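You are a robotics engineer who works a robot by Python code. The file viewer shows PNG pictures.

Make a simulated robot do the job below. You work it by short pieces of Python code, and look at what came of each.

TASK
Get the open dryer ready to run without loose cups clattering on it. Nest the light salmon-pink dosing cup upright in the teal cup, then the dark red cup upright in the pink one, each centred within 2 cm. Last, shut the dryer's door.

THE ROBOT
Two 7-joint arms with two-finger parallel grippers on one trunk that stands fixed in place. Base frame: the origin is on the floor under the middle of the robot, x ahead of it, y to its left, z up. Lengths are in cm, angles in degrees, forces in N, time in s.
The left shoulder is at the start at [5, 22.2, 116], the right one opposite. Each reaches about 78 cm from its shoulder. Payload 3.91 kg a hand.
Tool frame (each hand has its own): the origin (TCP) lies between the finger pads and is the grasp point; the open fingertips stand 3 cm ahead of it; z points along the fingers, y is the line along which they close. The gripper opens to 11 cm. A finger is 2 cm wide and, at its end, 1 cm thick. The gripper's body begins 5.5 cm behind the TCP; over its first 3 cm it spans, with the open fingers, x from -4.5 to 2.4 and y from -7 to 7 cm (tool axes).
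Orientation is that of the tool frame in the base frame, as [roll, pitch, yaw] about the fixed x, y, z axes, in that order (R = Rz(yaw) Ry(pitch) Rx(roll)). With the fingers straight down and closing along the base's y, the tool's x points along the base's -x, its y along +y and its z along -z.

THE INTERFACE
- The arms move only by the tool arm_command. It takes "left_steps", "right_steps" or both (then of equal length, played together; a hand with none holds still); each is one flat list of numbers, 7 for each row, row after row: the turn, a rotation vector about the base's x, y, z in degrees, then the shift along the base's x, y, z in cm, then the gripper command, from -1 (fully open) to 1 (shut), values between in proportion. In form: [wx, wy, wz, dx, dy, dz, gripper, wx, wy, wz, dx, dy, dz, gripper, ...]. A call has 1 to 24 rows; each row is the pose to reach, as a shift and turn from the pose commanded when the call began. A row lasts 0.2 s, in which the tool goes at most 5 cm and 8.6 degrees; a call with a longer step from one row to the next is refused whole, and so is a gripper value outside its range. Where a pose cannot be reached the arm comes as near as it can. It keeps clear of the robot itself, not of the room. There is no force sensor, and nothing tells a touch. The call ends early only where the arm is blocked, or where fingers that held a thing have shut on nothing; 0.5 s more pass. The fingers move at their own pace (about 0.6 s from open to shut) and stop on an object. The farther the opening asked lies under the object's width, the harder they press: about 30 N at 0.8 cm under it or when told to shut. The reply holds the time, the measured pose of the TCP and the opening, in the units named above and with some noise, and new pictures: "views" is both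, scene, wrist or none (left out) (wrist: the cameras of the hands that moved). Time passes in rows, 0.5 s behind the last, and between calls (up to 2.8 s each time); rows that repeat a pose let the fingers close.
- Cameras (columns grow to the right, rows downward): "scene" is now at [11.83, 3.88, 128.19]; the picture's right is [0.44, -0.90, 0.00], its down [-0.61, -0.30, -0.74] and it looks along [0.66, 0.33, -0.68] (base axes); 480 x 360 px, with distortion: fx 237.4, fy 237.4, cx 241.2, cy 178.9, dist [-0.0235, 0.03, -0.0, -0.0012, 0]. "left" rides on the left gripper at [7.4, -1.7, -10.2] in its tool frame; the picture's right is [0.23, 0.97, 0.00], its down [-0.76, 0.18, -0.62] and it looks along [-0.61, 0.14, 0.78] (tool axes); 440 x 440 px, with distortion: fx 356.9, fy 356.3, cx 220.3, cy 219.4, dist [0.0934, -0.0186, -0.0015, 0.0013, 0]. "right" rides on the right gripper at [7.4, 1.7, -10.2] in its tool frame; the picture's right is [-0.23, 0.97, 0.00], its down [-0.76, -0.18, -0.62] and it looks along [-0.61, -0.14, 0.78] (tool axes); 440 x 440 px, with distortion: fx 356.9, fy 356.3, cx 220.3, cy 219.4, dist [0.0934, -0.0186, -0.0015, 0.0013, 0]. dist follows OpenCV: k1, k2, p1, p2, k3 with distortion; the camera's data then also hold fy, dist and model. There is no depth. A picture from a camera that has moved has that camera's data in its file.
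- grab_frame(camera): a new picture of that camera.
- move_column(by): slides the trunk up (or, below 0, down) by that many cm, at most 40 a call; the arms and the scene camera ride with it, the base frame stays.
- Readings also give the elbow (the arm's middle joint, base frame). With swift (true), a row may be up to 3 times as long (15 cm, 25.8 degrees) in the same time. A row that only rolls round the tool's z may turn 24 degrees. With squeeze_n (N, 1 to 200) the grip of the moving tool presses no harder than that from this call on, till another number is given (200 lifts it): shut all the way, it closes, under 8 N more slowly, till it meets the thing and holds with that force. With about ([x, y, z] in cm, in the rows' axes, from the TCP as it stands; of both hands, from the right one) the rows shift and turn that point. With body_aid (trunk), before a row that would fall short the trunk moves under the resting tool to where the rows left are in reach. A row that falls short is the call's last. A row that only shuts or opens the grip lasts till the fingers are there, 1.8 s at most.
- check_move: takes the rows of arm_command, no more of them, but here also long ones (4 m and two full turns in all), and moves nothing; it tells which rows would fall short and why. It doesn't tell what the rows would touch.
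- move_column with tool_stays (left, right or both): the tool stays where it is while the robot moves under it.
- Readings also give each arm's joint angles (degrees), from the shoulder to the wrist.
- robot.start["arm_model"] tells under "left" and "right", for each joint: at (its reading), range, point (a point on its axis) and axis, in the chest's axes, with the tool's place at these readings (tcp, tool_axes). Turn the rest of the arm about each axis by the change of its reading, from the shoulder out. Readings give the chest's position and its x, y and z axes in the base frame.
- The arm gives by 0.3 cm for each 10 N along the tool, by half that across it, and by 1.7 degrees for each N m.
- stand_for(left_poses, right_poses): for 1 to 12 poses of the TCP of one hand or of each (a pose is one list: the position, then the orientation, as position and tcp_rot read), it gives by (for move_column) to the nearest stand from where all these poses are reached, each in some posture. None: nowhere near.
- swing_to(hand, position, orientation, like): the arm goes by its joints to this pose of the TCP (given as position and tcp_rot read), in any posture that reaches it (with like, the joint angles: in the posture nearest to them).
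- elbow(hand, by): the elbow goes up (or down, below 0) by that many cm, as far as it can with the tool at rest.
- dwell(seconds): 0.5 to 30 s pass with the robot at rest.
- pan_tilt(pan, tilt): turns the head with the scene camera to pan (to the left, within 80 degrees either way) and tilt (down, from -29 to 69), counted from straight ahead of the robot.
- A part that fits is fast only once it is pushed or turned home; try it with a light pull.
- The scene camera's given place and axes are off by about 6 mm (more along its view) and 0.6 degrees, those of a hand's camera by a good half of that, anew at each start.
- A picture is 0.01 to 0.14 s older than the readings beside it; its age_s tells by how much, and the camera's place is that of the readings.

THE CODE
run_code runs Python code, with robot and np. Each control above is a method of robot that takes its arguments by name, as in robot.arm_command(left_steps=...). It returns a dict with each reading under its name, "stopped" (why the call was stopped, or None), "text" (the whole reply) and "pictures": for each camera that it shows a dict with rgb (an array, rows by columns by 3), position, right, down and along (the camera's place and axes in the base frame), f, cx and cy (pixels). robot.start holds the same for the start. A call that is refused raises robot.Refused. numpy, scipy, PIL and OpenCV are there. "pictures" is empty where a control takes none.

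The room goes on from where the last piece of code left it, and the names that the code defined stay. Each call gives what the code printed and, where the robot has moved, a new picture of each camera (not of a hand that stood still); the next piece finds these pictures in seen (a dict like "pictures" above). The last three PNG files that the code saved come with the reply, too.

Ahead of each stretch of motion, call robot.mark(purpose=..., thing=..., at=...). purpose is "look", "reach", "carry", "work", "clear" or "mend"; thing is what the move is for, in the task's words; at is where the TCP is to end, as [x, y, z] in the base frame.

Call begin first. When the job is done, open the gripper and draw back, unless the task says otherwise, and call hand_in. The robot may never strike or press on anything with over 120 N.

Request:
begin()

```text
The code runs in /workdir/runs/start0.
time_s: 0.0
left_position: [25.61, 38.86, 118.44]
left_tcp_rot: [-179.9, 0.1, -179.9]
left_finger_gap: 11.0
left_joint angles: [30.0, 117.8, -0.9, 116.8, 126.9, -104.7, 23.9]
left_elbow: [-0.4, 48.31, 128.99]
right_position: [27.89, 0.1, 121.14]
right_tcp_rot: [179.9, 0.1, 179.9]
right_finger_gap: 11.0
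right_joint angles: [122.5, 14.2, -74.9, 101.7, -53.3, 103.5, -83.5]
right_elbow: [29.27, -27.77, 132.27]
trunk travel left (down, up): [-40.2, 8.0]
chest position: [0.13, -0.02, 115.99]
chest axes: [[1.0, -0.0002, 0.0], [0.0002, 1.0, 0.0], [0.0, 0.0, 1.0]]
head pan, tilt: [26.4, 42.7]
at 0 s; pictures: scene, right, left
```

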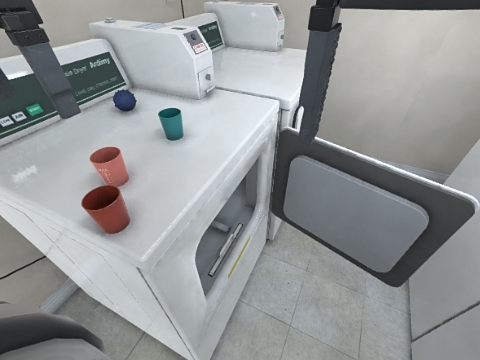

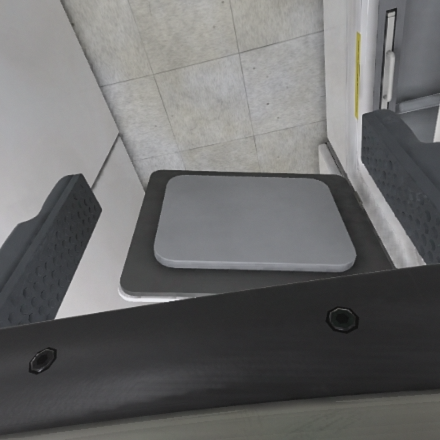

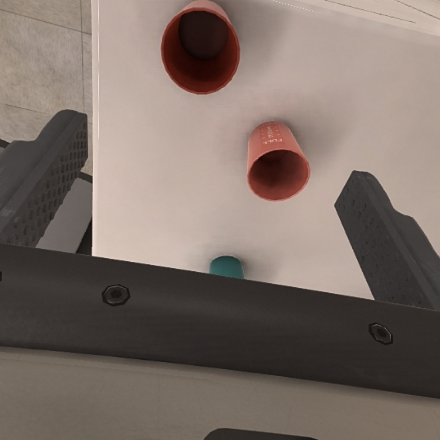

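```python
import numpy as np, cv2
from PIL import Image
s=robot.start
for k,v in s.items():
    if k!='pictures': print(k, v)
for k,p in s['pictures'].items():
    print(k,{a:b for a,b in p.items() if a!='rgb'})
    Image.fromarray(p['rgb']).resize((p['rgb'].shape[1]*3,p['rgb'].shape[0]*3),Image.LANCZOS).save(f'{k}0.png')
P0=s['pictures']
```

```text
stopped None
text time_s: 0.0
left_position: [25.61, 38.86, 118.44]
left_tcp_rot: [-179.9, 0.1, -179.9]
left_finger_gap: 11.0
left_joint angles: [30.0, 117.8, -0.9, 116.8, 126.9, -104.7, 23.9]
left_elbow: [-0.4, 48.31, 128.99]
right_position: [27.89, 0.1, 121.14]
right_tcp_rot: [179.9, 0.1, 179.9]
right_finger_gap: 11.0
right_joint angles: [122.5, 14.2, -74.9, 101.7, -53.3, 103.5, -83.5]
right_elbow: [29.27, -27.77, 132.27]
trunk travel left (down, up): [-40.2, 8.0]
chest position: [0.13, -0.02, 115.99]
chest axes: [[1.0, -0.0002, 0.0], [0.0002, 1.0, 0.0], [0.0, 0.0, 1.0]]
head pan, tilt: [26.4, 42.7]
time_s 0.0
left_position [25.61, 38.86, 118.44]
left_tcp_rot [-179.9, 0.1, -179.9]
left_finger_gap 11.0
left_joint angles [30.0, 117.8, -0.9, 116.8, 126.9, -104.7, 23.9]
left_elbow [-0.4, 48.31, 128.99]
right_position [27.89, 0.1, 121.14]
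right_tcp_rot [179.9, 0.1, 179.9]
right_finger_gap 11.0
right_joint angles [122.5, 14.2, -74.9, 101.7, -53.3, 103.5, -83.5]
right_elbow [29.27, -27.77, 132.27]
trunk travel left (down, up) [-40.2, 8.0]
chest position [0.13, -0.02, 115.99]
chest axes [[1.0, -0.0002, 0.0], [0.0002, 1.0, 0.0], [0.0, 0.0, 1.0]]
head pan, tilt [26.4, 42.7]
arm_model {'left': {'at': [30.05, 117.75, -0.93, 116.79, 126.85, -104.73, 23.91], 'range': [[-66.0, 170.0], [-23.0, 147.0], [-147.0, 147.0], [2.0, 144.0], [-164.0, 164.0], [-115.0, 115.0], [-172.0, 172.0]], 'point': [[5.0, 15.78, 0.0], [5.0, 22.22, 0.0], [2.92, 30.12, 3.6], [-0.19, 48.58, 12.97], [8.32, 46.55, 16.48], [25.64, 38.87, 21.45], [25.64, 38.87, 15.95]], 'axis': [[0.0, -1.0, 0.0], [0.8656, 0.0, 0.5007], [0.2332, -0.8849, -0.4031], [0.4291, 0.4656, -0.774], [-0.8841, 0.3921, -0.2542], [-0.4055, -0.9141, 0.0001], [0.0002, 0.0001, 1.0]], 'slides': [False, False, False, False, False, False, False], 'tcp': [25.63, 38.87, 2.45], 'tool_axes': [[-1.0, 0.0002, 0.0002], [0.0002, 1.0, -0.0001], [-0.0002, -0.0001, -1.0]]}, 'right': {'at': [122.54, 14.17, -74.87, 101.73, -53.31, 103.46, -83.54], 'range': [[-66.0, 170.0], [-23.0, 147.0], [-147.0, 147.0], [2.0, 144.0], [-164.0, 164.0], [-115.0, 115.0], [-172.0, 172.0]], 'point': [[5.0, -15.78, 0.0], [5.0, -22.22, 0.0], [12.3, -24.41, 4.66], [29.44, -27.64, 16.22], [30.07, -18.83, 19.53], [27.94, 0.09, 24.11], [27.94, 0.1, 18.61]], 'axis': [[0.0, -1.0, 0.0], [0.5379, 0.0, -0.843], [0.8173, -0.2448, 0.5216], [-0.5732, -0.2531, 0.7794], [-0.1086, 0.9662, 0.2339], [-0.9938, -0.1116, -0.0004], [0.0003, 0.0012, -1.0]], 'slides': [False, False, False, False, False, False, False], 'tcp': [27.94, 0.11, 5.11], 'tool_axes': [[-1.0, 0.001, -0.0003], [0.001, 1.0, 0.0012], [0.0003, 0.0012, -1.0]]}}
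scene {'position': array([ 11.83,   3.88, 128.19]), 'right': array([ 0.4437, -0.8962,  0.    ]), 'down': array([-0.6076, -0.3008, -0.7351]), 'along': array([ 0.6588,  0.3261, -0.678 ]), 'f': 237.4, 'cx': 241.2, 'cy': 178.9, 'fy': 237.4, 'dist': array([-0.0235,  0.03  , -0.    , -0.0012,  0.    ]), 'model': 'radial', 'age_s': 0.096}
right {'position': array([ 20.6,   1.6, 131.3]), 'right': array([0.2296, 0.9733, 0.0017]), 'down': array([ 0.7614, -0.1807,  0.6225]), 'along': array([ 0.6062, -0.1416, -0.7826]), 'f': 356.9, 'cx': 220.3, 'cy': 219.4, 'fy': 356.3, 'dist': array([ 0.0934, -0.0186, -0.0015,  0.0013,  0.    ]), 'model': 'radial', 'age_s': 0.112}
left {'position': array([ 18.11,  37.25, 128.62]), 'right': array([-2.262e-01,  9.741e-01, -9.000e-04]), 'down': array([0.7622, 0.1775, 0.6227]), 'along': array([ 0.6066,  0.14  , -0.7826]), 'f': 356.9, 'cx': 220.3, 'cy': 219.4, 'fy': 356.3, 'dist': array([ 0.0934, -0.0186, -0.0015,  0.0013,  0.    ]), 'model': 'radial', 'age_s': 0.103}
at 0 s; pictures: scene0.png, right0.png, left0.png
```

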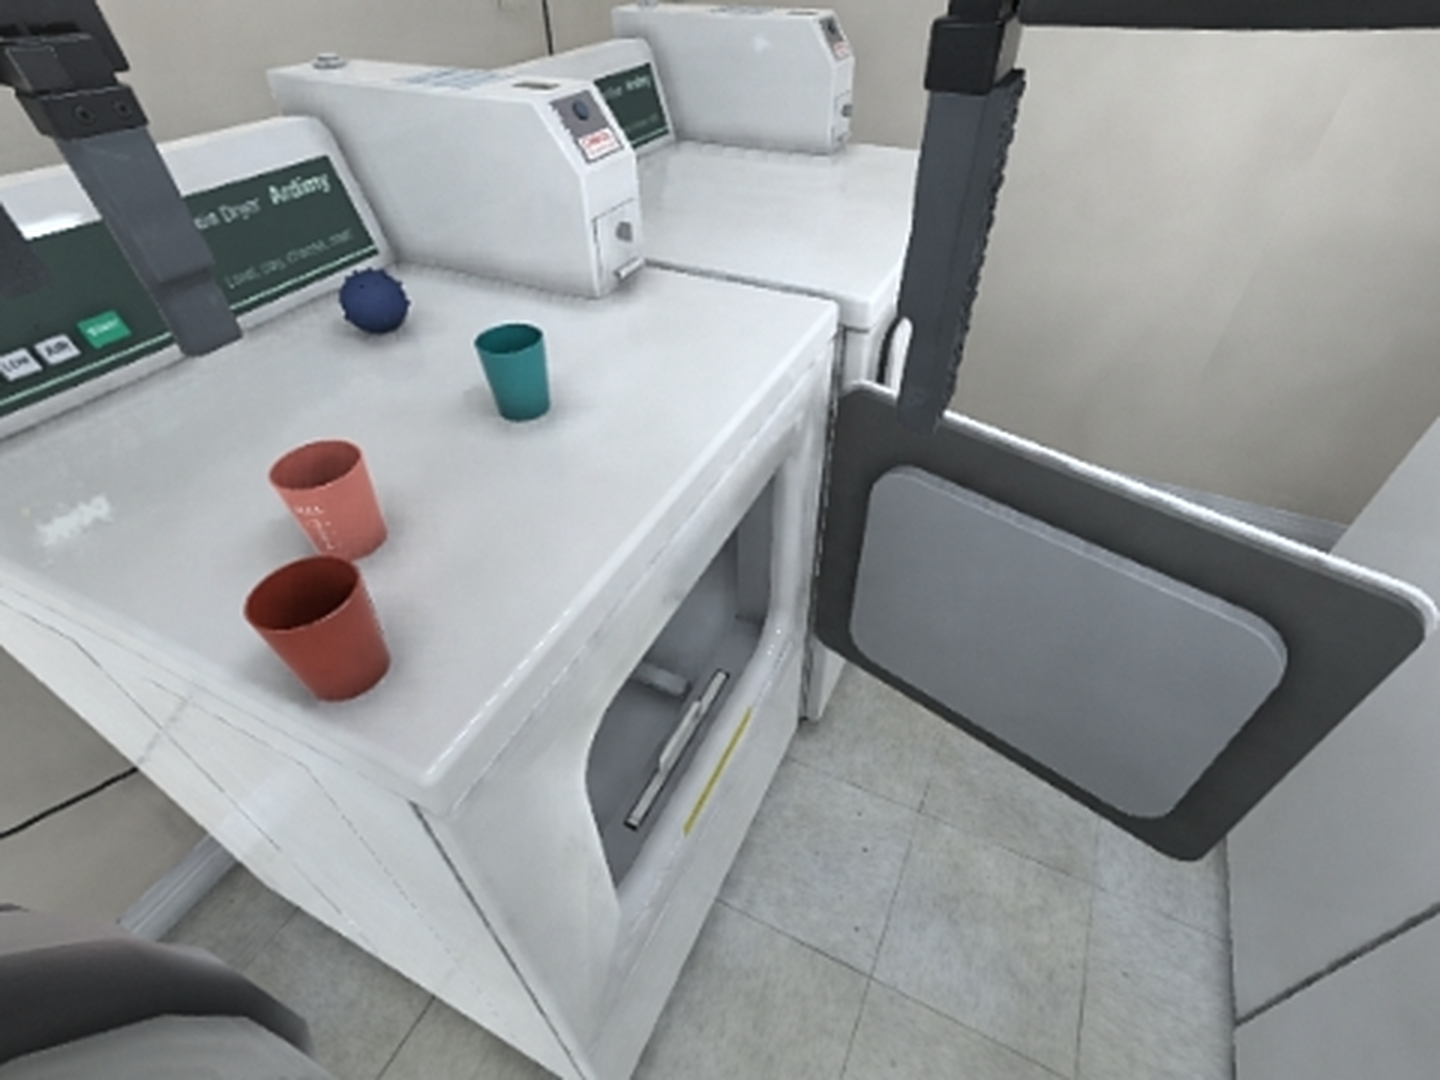

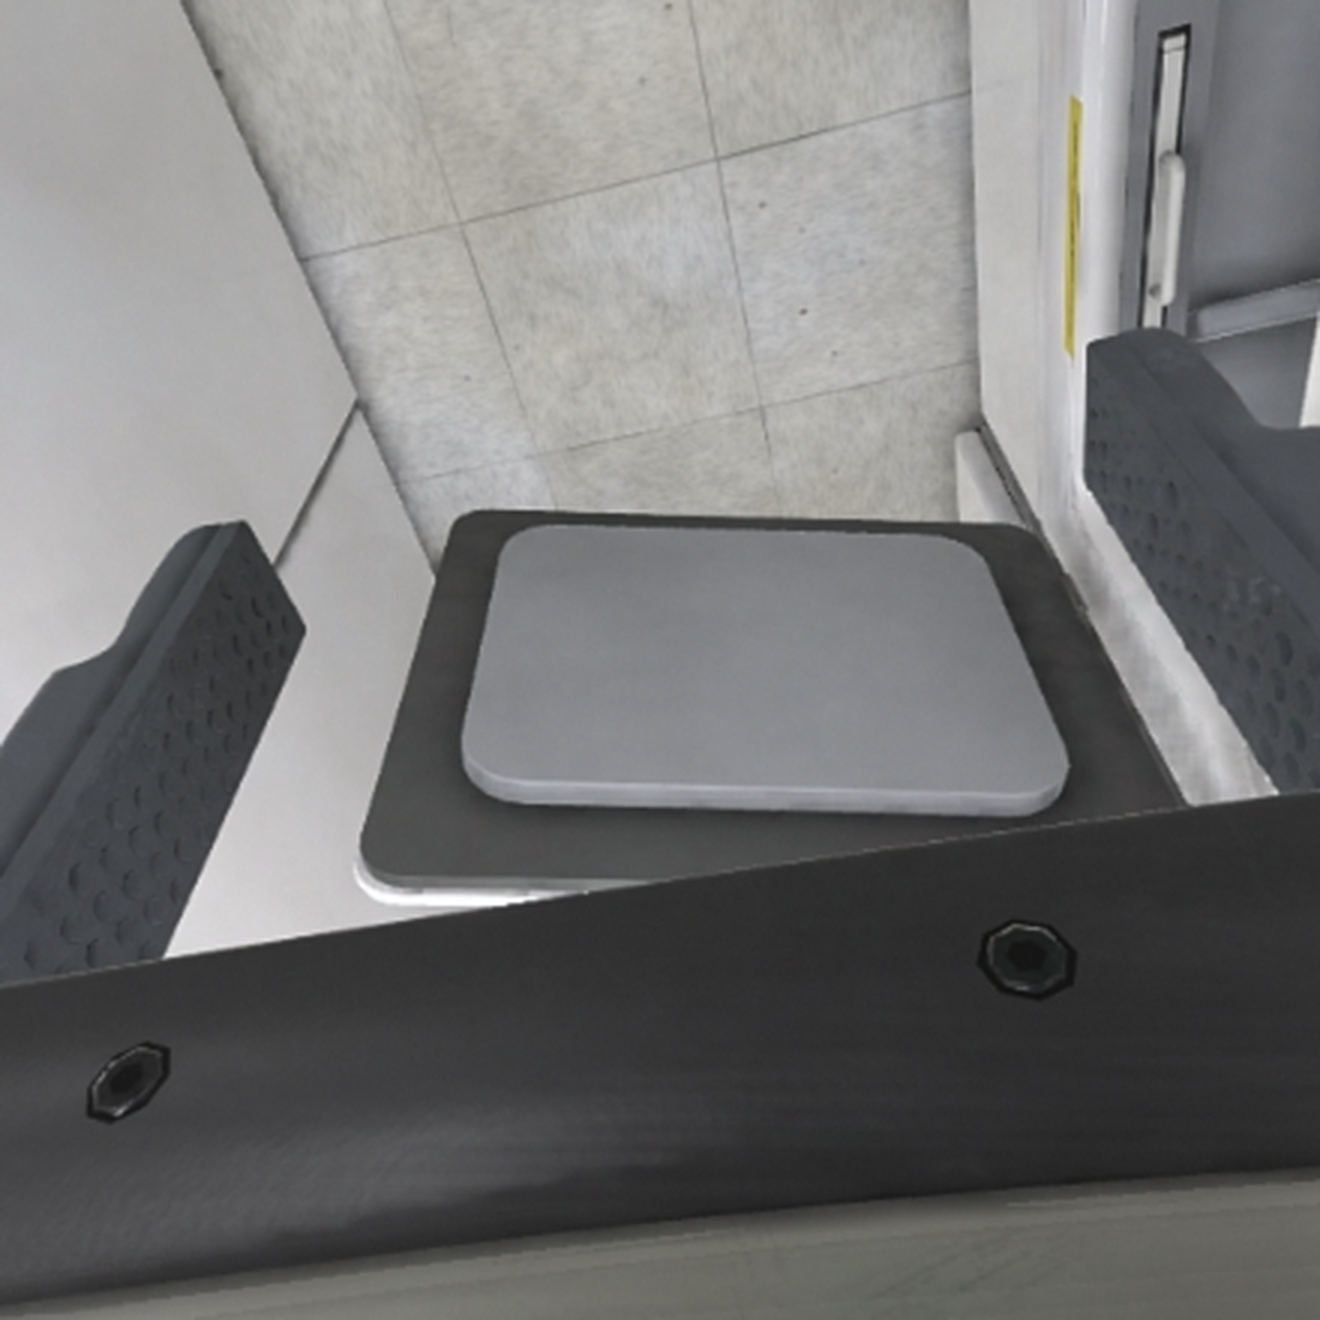

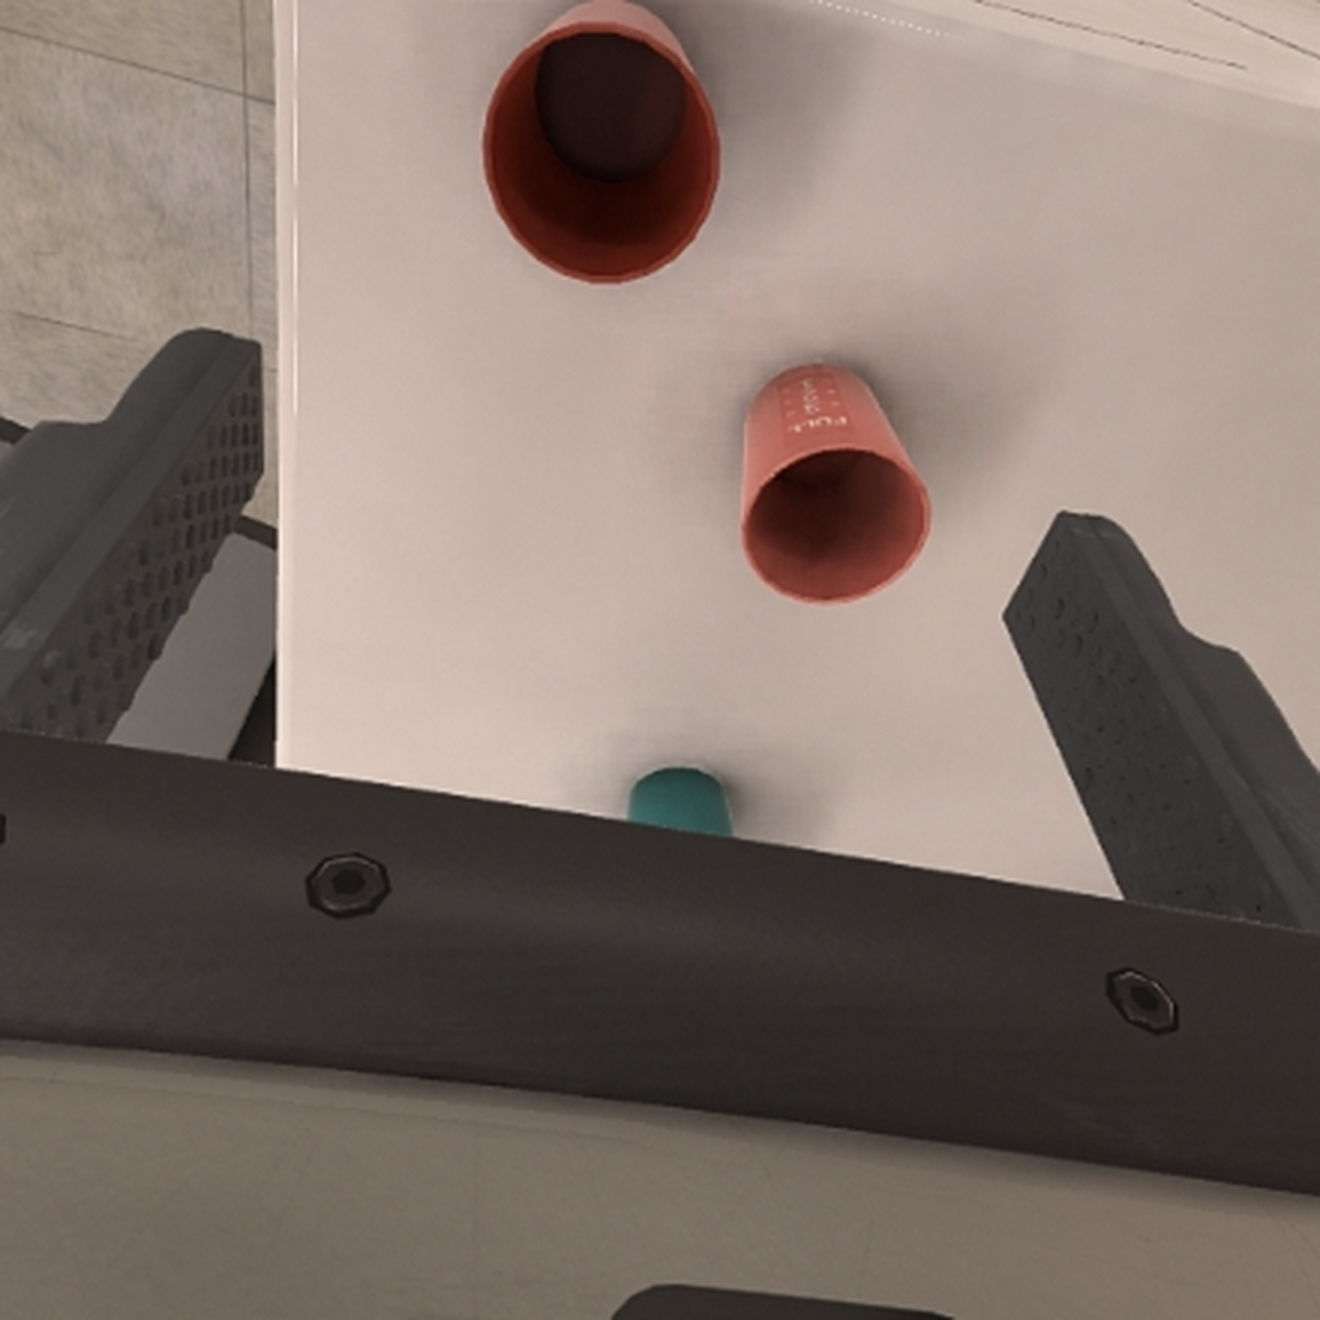

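```python
from scipy.spatial.transform import Rotation as Rot
from scipy.optimize import least_squares
def K(p): return np.array([[p['f'],0,p['cx']],[0,p.get('fy',p['f']),p['cy']],[0,0,1.]])
def Rm(p): return np.array([p['right'],p['down'],p['along']],float)
def ray(p,u,v):
    x=cv2.undistortPoints(np.array([[[u,v]]],float),K(p),np.array(p['dist'],float))[0,0]
    d=Rm(p).T@np.array([x[0],x[1],1.]); return np.array(p['position'],float),d/np.linalg.norm(d)
def proj(p,X):
    X=np.atleast_2d(np.array(X,float)); c=(X-p['position'])@Rm(p).T
    return cv2.projectPoints(c,np.zeros(3),np.zeros(3),K(p),np.array(p['dist'],float))[0][:,0]
def onz(p,u,v,z):
    o,d=ray(p,u,v); return o+d*(z-o[2])/d[2]
def tri(obs):
    A=np.zeros((3,3));b=np.zeros(3);rs=[]
    for p,u,v in obs:
        o,d=ray(p,u,v);M=np.eye(3)-np.outer(d,d);A+=M;b+=M@o;rs.append((o,M))
    X=np.linalg.solve(A,b);return X,[round(np.linalg.norm(M@(X-o)),2) for o,M in rs]
def u3(u,v,k=3): return ((u+.5)/k-.5,(v+.5)/k-.5)
def crop(p,x0,y0,x1,y1,k,name,pts=None,lines=None):
    im=cv2.resize(p['rgb'][y0:y1,x0:x1],None,fx=k,fy=k,interpolation=cv2.INTER_CUBIC).copy()
    if lines is not None:
        for L in lines:
            q=(proj(p,L)-[x0,y0]+.5)*k-.5
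            for a in q: cv2.circle(im,(int(round(a[0])),int(round(a[1]))),1,(255,255,0),-1)
    Image.fromarray(im).save(name)
def avg(cam,n=6):
    fs=[robot.grab_frame(camera=cam) for i in range(n)]
    fs=[f['pictures'][cam] if 'pictures' in f else f for f in fs]
    p=dict(fs[-1]); p['rgb']=np.clip(np.mean([f['rgb'].astype(float) for f in fs],0)+.5,0,255).astype(np.uint8)
    for k in ['position','right','down','along']: p[k]=np.mean([f[k] for f in fs],0)
    return p
S,L,R=P0['scene'],P0['left'],P0['right']
print('red rim',tri([(S,*u3(303,592)),(L,*u3(601,152))]))
print('pink rim',tri([(S,*u3(316,465)),(L,*u3(836,525))]))
crop(S,60,130,160,245,10,'a.png')
crop(S,140,90,200,150,14,'b.png')
crop(L,140,0,330,210,6,'c.png')
```

```text
red rim (array([25.64613359, 37.30449461, 98.78596818]), [np.float64(0.15), np.float64(0.15)])
pink rim (array([34.78176981, 46.90432799, 98.4547648 ]), [np.float64(0.02), np.float64(0.02)])
at 0 s; pictures: a.png, b.png, c.png
```

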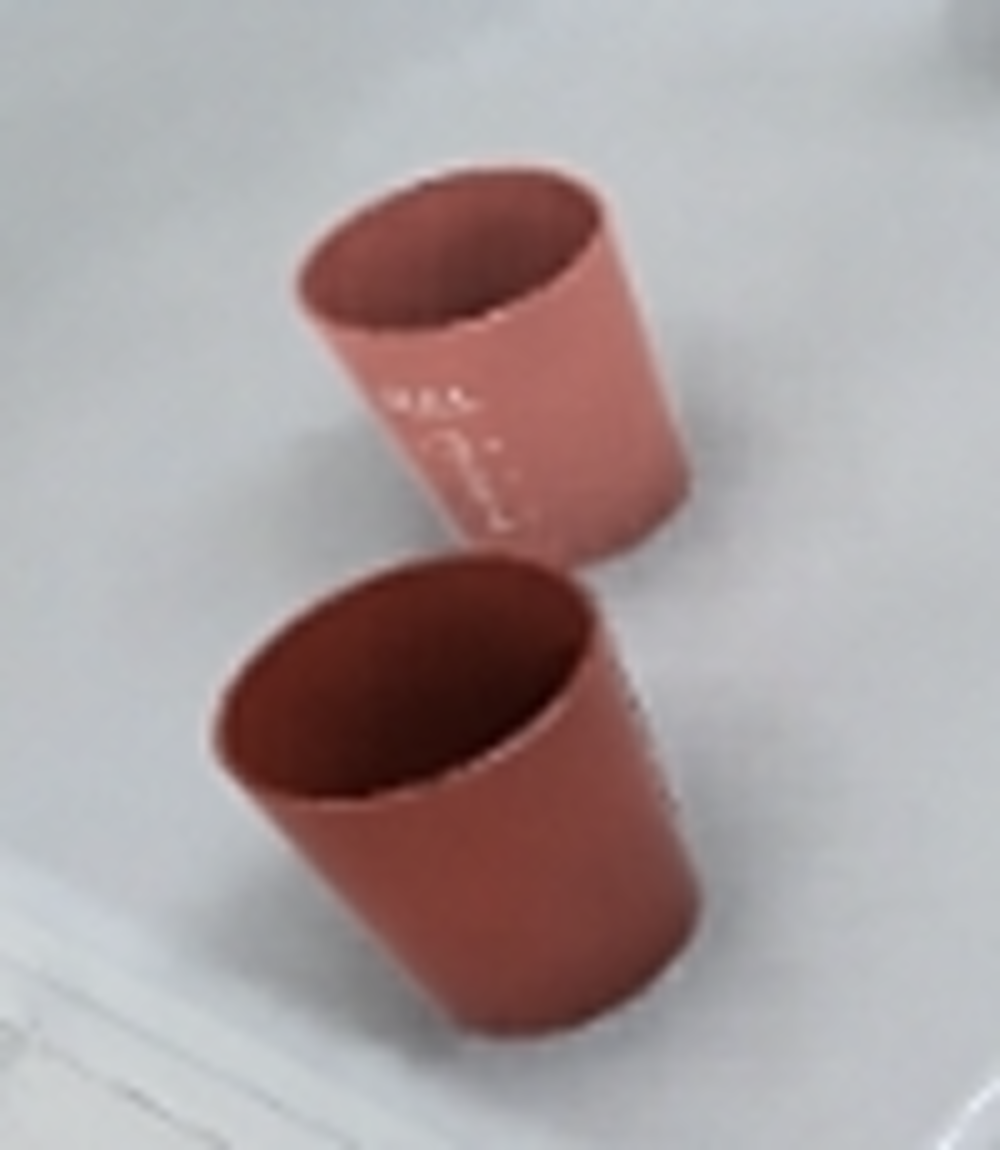

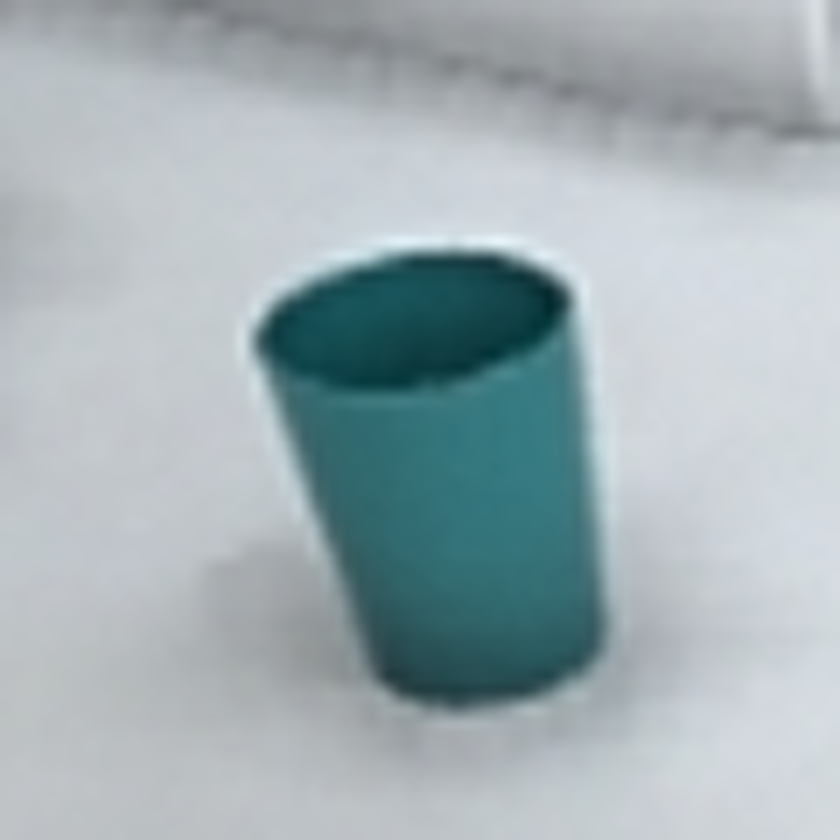

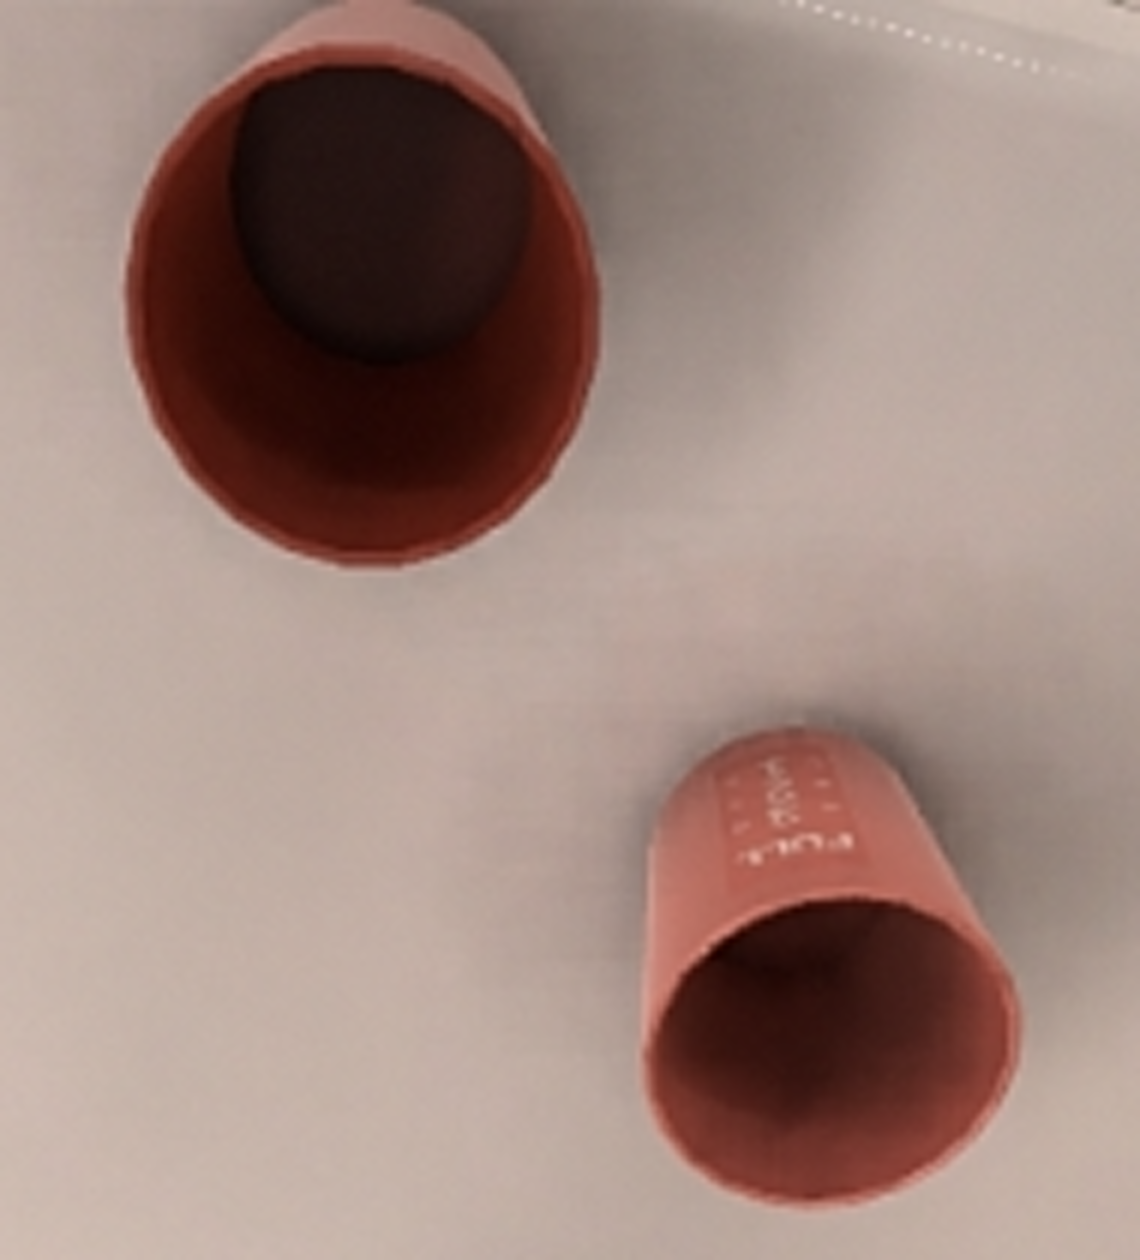

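```python
def cp(pts,x0,y0,k): return [((u+.5)/k-.5+x0,(v+.5)/k-.5+y0) for u,v in pts]
obs={
'pr':[(S,cp([(295,285),(330,235),(400,190),(500,163),(570,172),(606,205),(590,255),(520,303),(430,332),(340,330)],60,130,10)),
      (L,cp([(645,1070),(680,980),(760,915),(850,892),(950,918),(1020,1020),(990,1115),(910,1185),(810,1210),(700,1170)],140,0,6))],
'pb':[(S,cp([(692,485),(675,520),(630,553),(590,568)],60,130,10)),(L,cp([(660,820),(720,752),(800,727),(870,745),(900,780)],140,0,6))],
'rr':[(S,cp([(212,735),(245,675),(330,600),(420,560),(490,550),(560,567),(597,610),(580,680),(500,755),(400,800),(320,806),(240,785)],60,130,10)),
      (L,cp([(125,295),(150,175),(230,85),(360,43),(460,72),(560,170),(600,305),(575,430),(500,523),(370,570),(250,530),(160,430)],140,0,6))],
'rb':[(S,cp([(703,910),(680,960),(620,1010),(530,1038),(470,1028)],60,130,10)),(L,cp([(280,35),(335,3),(430,5),(490,45)],140,0,6))],
'tr':[(S,cp([(254,340),(300,290),(380,258),(460,249),(540,265),(574,300),(540,345),(460,382),(380,395),(290,380)],140,90,14))],
'tb':[(S,cp([(607,640),(580,672),(520,700),(455,710),(400,697),(375,675)],140,90,14)),(L,cp([(632,800),(650,775),(682,767),(715,776),(728,797)],0,0,3))]}
def circ(c,r,n=120):
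    t=np.linspace(0,2*np.pi,n);return np.c_[c[0]+r*np.cos(t),c[1]+r*np.sin(t),np.full(n,c[2])]
def cres(o,c,r):
    out=[]
    for p,pts in o:
        for u,v in pts:
            X=onz(p,u,v,c[2]); out.append(np.hypot(X[0]-c[0],X[1]-c[1])-r)
    return out
def f(x):
    z0=x[0];out=[]
    for i,n in enumerate('prt'):
        cx,cy,h,r,rb=x[1+5*i:6+5*i]
        out+=cres(obs[n+'r'],(cx,cy,z0+h),r)+cres(obs[n+'b'],(cx,cy,z0),rb)
    return out
r=least_squares(f,[91,34.8,46.9,7.5,3.2,2.4,25.6,37.3,7.5,3.2,2.4,58,46,7.5,3.2,2.4])
print(r.x[0]);print(r.x[1:].reshape(3,5).round(2),np.std(r.fun))
z0=r.x[0]
# dryer corners
for n,(u,v) in dict(near=(428,778),far=(835,305),ball=(376,325),coin=(600,297),coin2=(643,275),coin3=(392,262)).items(): print(n,onz(S,*u3(u,v),z0).round(1))
print('front edge L',onz(L,*u3(283,20),z0),onz(L,*u3(283,740),z0))
# door
print('panel tl',tri([(S,*u3(880,478)),(R,*u3(1058,790))]))
print('panel tr',tri([(S,*u3(1278,650)),(R,*u3(470,765))]))
print('panel br',tri([(S,*u3(1150,815)),(R,*u3(515,535))]))
print('panel bl',tri([(S,*u3(856,645)),(R,*u3(975,548))]))
print('door tr',tri([(S,*u3(1418,610)),(R,*u3(368,868))]))
print('door br',tri([(S,*u3(1190,860)),(R,*u3(462,514))]))
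print('door bl',tri([(S,*u3(820,640)),(R,*u3(1030,530))]))
print('yellow',tri([(S,*u3(686,832)),(R,*u3(1076,98))]),tri([(S,*u3(751,708)),(R,*u3(1070,355))]))
```

```text
91.43376812979987
[[34.87 46.89  7.12  2.96  2.57]
 [25.82 37.4   7.29  2.98  2.47]
 [55.5  46.8   7.13  2.89  2.4 ]] 0.07500838184720285
near [22.5 27.6 91.4]
far [89.8 27.9 91.4]
ball [61.9 72.6 91.4]
coin [79.3 54.  91.4]
coin2 [87.2 52.8 91.4]
coin3 [76.2 84.7 91.4]
front edge L [26.11680274 27.64895694 91.43376813] [55.6714987  27.74768103 91.43376813]
panel tl (array([91.55776236, 19.10573866, 67.232783  ]), [np.float64(0.14), np.float64(0.14)])
panel tr (array([ 63.28985046, -20.30972041,  83.22529343]), [np.float64(0.29), np.float64(0.29)])
panel br (array([ 64.23660618, -21.23762337,  54.60788942]), [np.float64(0.07), np.float64(0.07)])
panel bl (array([79.78889494, 16.67841433, 46.28390524]), [np.float64(0.92), np.float64(0.92)])
door tr (array([ 62.35683672, -24.73158863,  91.26723916]), [np.float64(0.32), np.float64(0.32)])
door br (array([ 62.6700737 , -25.93831884,  51.97346022]), [np.float64(0.27), np.float64(0.27)])
door bl (array([82.81448659, 22.91392014, 40.74729748]), [np.float64(0.94), np.float64(0.94)])
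yellow (array([44.63065668, 25.72373363, 44.58187423]), [np.float64(0.58), np.float64(0.58)]) (array([64.61859504, 26.2053812 , 43.37249114]), [np.float64(0.4), np.float64(0.4)])
at 0 s; pictures: none, as the robot has not moved
```

```python
def ony(p,u,v,y):
    o,d=ray(p,u,v); return o+d*(y-o[1])/d[1]
for y in (25,26,27):
    print(y,[ony(S,*u3(u,v),y).round(1) for u,v in [(842,400),(817,625)]], [ony(R,*u3(u,v),y).round(1) for u,v in [(1040,545),(1183,805)]])
print('floor',onz(S,*u3(800,722),0),onz(R,*u3(982,420),0),onz(R,*u3(970,10),0))
print('cabinet base',onz(R,*u3(185,0),0),onz(R,*u3(432,570),0),onz(S,*u3(1228,850),0),onz(S,*u3(1235,1070),0))
for z in (74,76,78,80,82):
    print(z,[onz(S,*u3(u,v),z).round(1) for u,v in [(865,388),(950,418),(1200,512),(1395,590)]],[onz(R,*u3(u,v),z).round(1) for u,v in [(400,878),(640,879)]])
crop(S,255,95,480,310,6,'a.png')
crop(R,100,150,420,320,4,'b.png')
for tgt in [(34.9,46.9,100),(55.5,46.8,109.5),(55.5,46.8,112.5),(55.5,46.8,102),(25.8,37.4,100)]:
    d=np.array(tgt)-s['left_position']
    print(tgt,robot.check_move(left_steps=[0,0,0,*d,-1])['text'])
```

```text
25 [array([87.8, 25. , 80.3]), array([90.3, 25. , 34.3])] [array([86.1, 25. , 39.7]), array([84.9, 25. , 76.3])]
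26 [array([91.4, 26. , 78.1]), array([94. , 26. , 29.8])] [array([88.9, 26. , 35.8]), array([87.7, 26. , 73.9])]
27 [array([95. , 27. , 75.8]), array([97.7, 27. , 25.4])] [array([91.7, 27. , 31.8]), array([90.4, 27. , 71.6])]
floor [92.76092664 26.45508957  0.        ] [92.85536067 28.03737757  0.        ] [46.355587   28.32483982  0.        ]
cabinet base [ 27.37800445 -49.83693046   0.        ] [ 98.30098659 -51.05487896   0.        ] [102.26614439 -52.78532151   0.        ] [ 66.74581351 -52.27990067   0.        ]
74 [array([102.4,  25.9,  74. ]), array([100.1,  12.9,  74. ]), array([ 93.3, -18.2,  74. ]), array([ 88.2, -36.1,  74. ])] [array([ 82.2, -34.6,  74. ]), array([ 86.9, -15.8,  74. ])]
76 [array([99.1, 25.1, 76. ]), array([96.8, 12.6, 76. ]), array([ 90.3, -17.4,  76. ]), array([ 85.4, -34.6,  76. ])] [array([ 80. , -33.3,  76. ]), array([ 84.6, -15.2,  76. ])]
78 [array([95.7, 24.2, 78. ]), array([93.6, 12.2, 78. ]), array([ 87.3, -16.6,  78. ]), array([ 82.6, -33.1,  78. ])] [array([ 77.9, -32.1,  78. ]), array([ 82.2, -14.6,  78. ])]
80 [array([92.4, 23.4, 80. ]), array([90.3, 11.9, 80. ]), array([ 84.3, -15.8,  80. ]), array([ 79.8, -31.7,  80. ])] [array([ 75.7, -30.8,  80. ]), array([ 79.9, -14. ,  80. ])]
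82 [array([89. , 22.6, 82. ]), array([87. , 11.6, 82. ]), array([ 81.3, -14.9,  82. ]), array([ 77. , -30.2,  82. ])] [array([ 73.6, -29.5,  82. ]), array([ 77.6, -13.3,  82. ])]
(34.9, 46.9, 100) every row is in reach
(55.5, 46.8, 109.5) every row is in reach
(55.5, 46.8, 112.5) every row is in reach
(55.5, 46.8, 102) every row is in reach
(25.8, 37.4, 100) every row is in reach
at 0 s; pictures: scene, a.png, b.png
```

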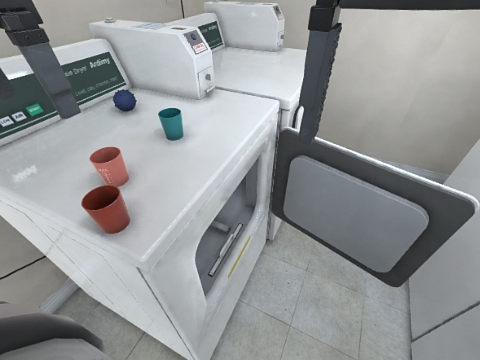

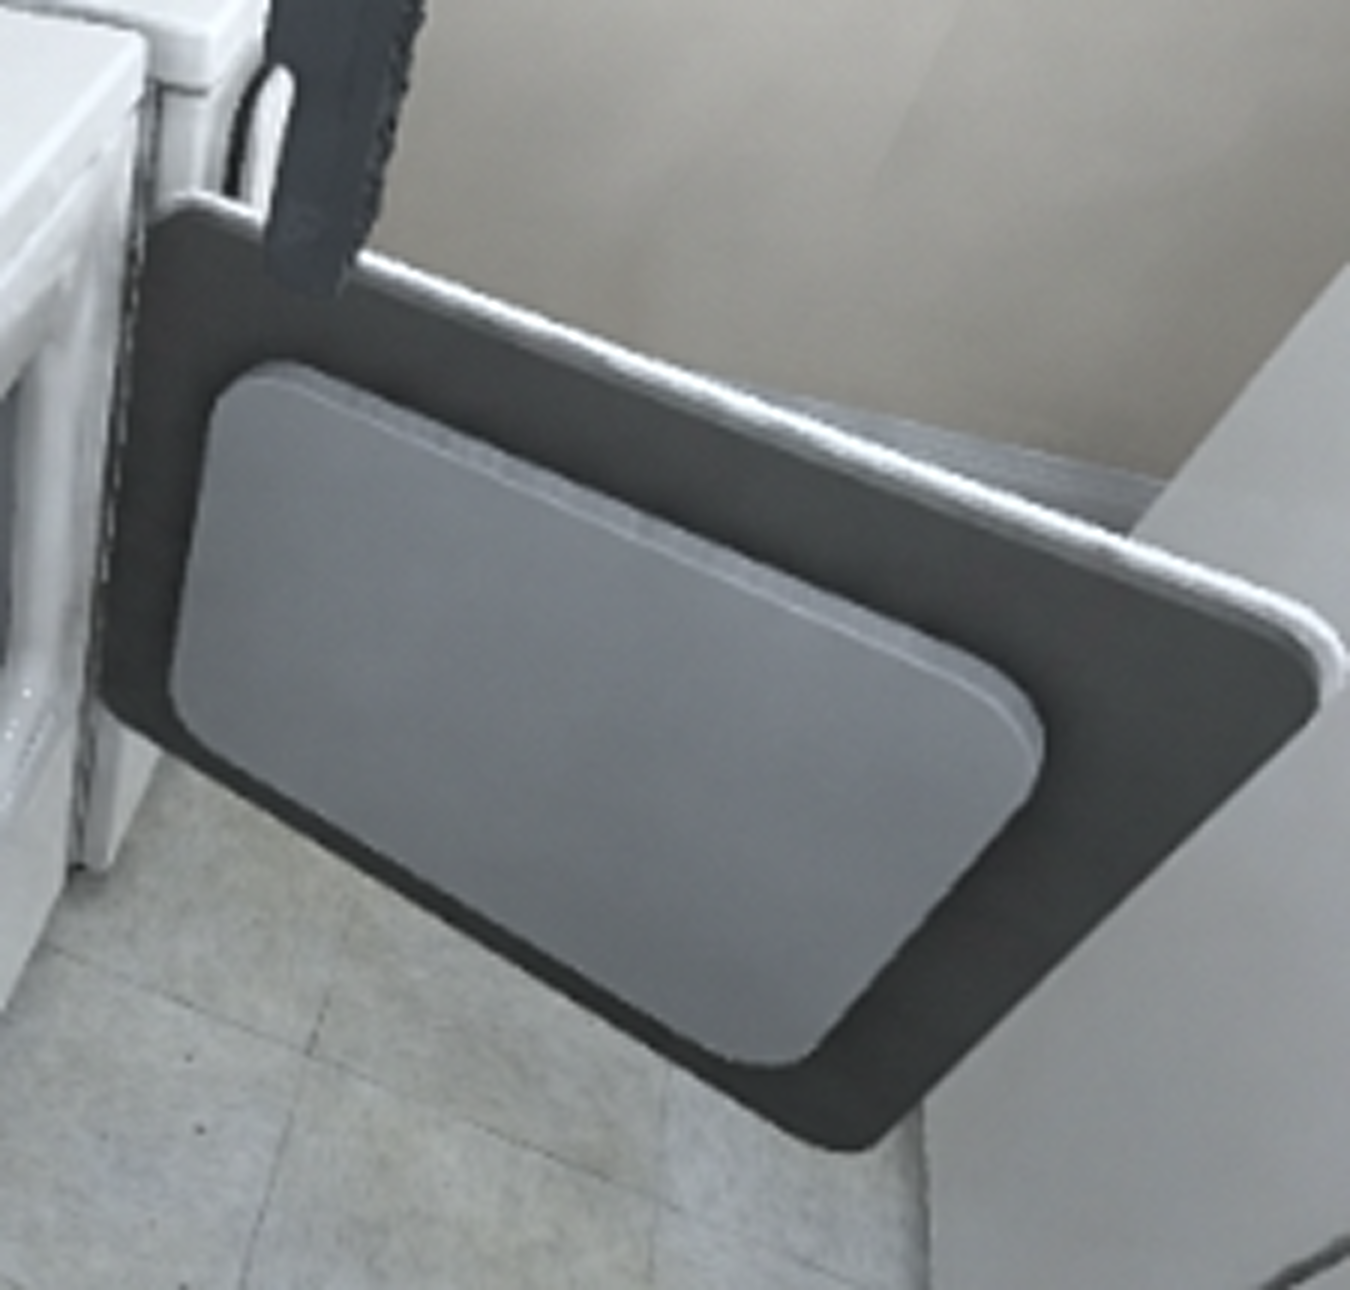

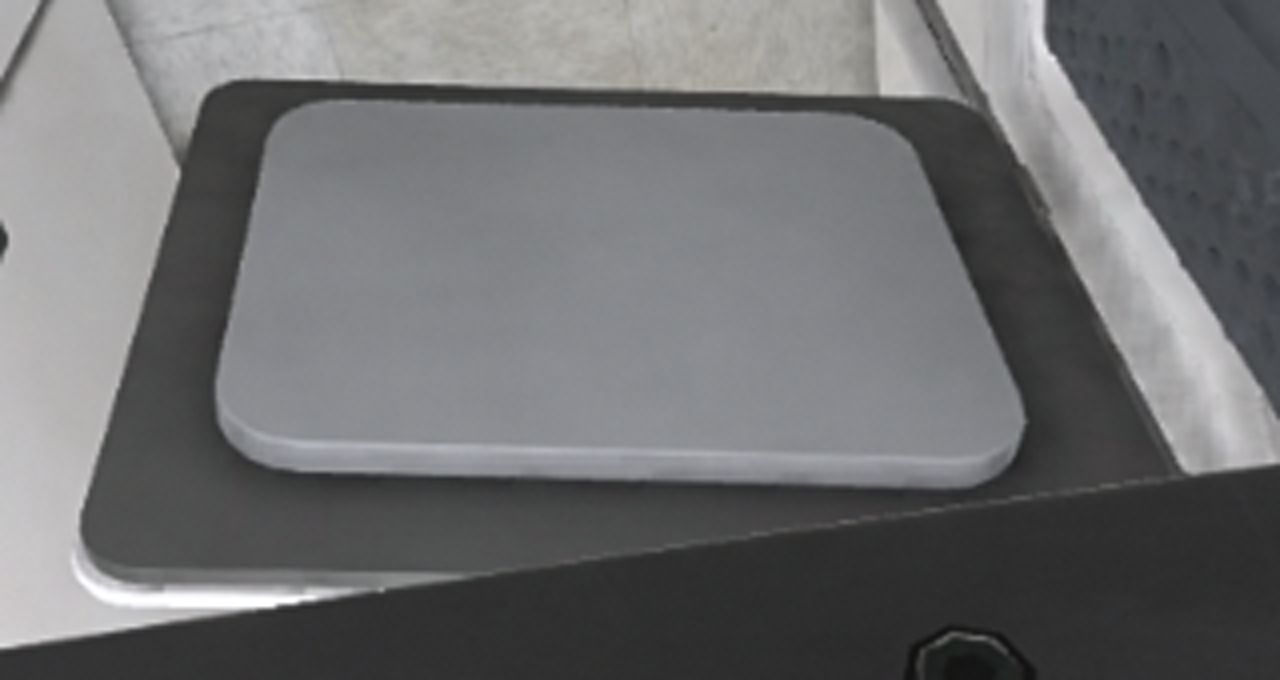

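```python
from scipy.interpolate import PchipInterpolator
def G(gap): return float(np.clip(1-2*gap/11,-1,1))
cmd={'left':np.array(s['left_position'],float),'right':np.array(s['right_position'],float)}
grip={'left':-1.,'right':-1.}
def ease(n):
    t=np.arange(1,n+1)/n; return 0.5*t+0.5*(3*t**2-2*t**3)
def bez(P,t):
    P=[np.array(p,float) for p in P]
    while len(P)>1: P=[(1-t)*a+t*b for a,b in zip(P[:-1],P[1:])]
    return P[0]
def resamp(D,n):
    D=np.array(D); a=np.r_[0,np.cumsum(np.linalg.norm(np.diff(D,axis=0),axis=1))]
    e=ease(n)*a[-1]; return np.array([np.interp(e,a,D[:,i]) for i in range(3)]).T
def rep(r,h):
    print(r['stopped'],r['time_s'],r[h+'_position'],r[h+'_tcp_rot'],r[h+'_finger_gap'],r[h+'_joint angles'],r[h+'_elbow'],r['chest position'])
def go(h,pts,gs,**kw):
    rows=[]
    if np.isscalar(gs): gs=[gs]*len(pts)
    for p,g in zip(pts,gs): rows+=[0,0,0,*(np.array(p)-cmd[h]),g]
    r=robot.arm_command(**{h+'_steps':[float(x) for x in rows]},**kw)
    cmd[h]=np.array(pts[-1],float);grip[h]=gs[-1];rep(r,h);return r
tgt=[34.9,46.9,103.5]
robot.mark(purpose='reach',thing='light salmon-pink dosing cup',at=[34.9,46.9,100.0])
D=[bez([cmd['left'],[34.9,46.9,112],tgt],t) for t in np.linspace(0,1,60)]
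pts=resamp(D,8)
r=go('left',pts,list(np.linspace(-1,G(8.6),9)[1:]))
```

```text
None 2.1 [34.87, 46.77, 103.36] [-179.7, -0.1, -180.0] 8.61 [4.1, 106.7, -5.6, 103.9, 106.2, -85.0, 11.7] [6.3, 51.05, 124.39] [0.13, -0.03, 115.98]
at 2 s; pictures: scene, left
```

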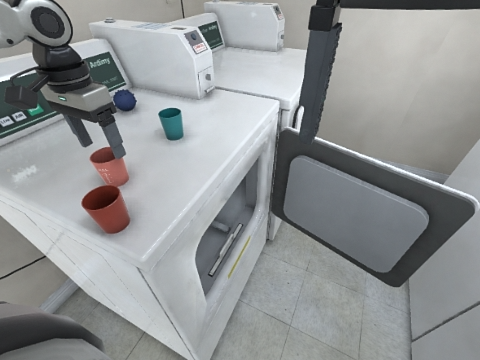

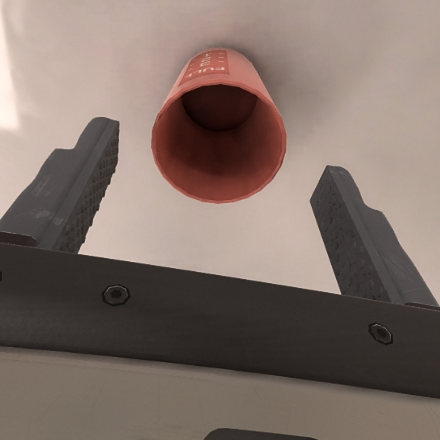

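```python
L1=seen['left'];S1=seen['scene']
def toolpts(r,h,P):
    Rt=Rot.from_euler('xyz',r[h+'_tcp_rot'],degrees=True).as_matrix()
    return np.array(r[h+'_position'])+np.array(P)@Rt.T
tips=toolpts(r,'left',[[x,y,3] for x in np.linspace(-1,1,9) for y in (-4.3,4.3)])
crop(L1,80,30,360,230,5,'a.png',lines=[circ((34.87,46.89,98.55),2.96),circ((34.87,46.89,91.43),2.5),tips])
crop(S1,50,100,200,240,8,'b.png',lines=[circ((34.87,46.89,98.55),2.96),tips])
```

```text
at 2 s; pictures: a.png, b.png
```

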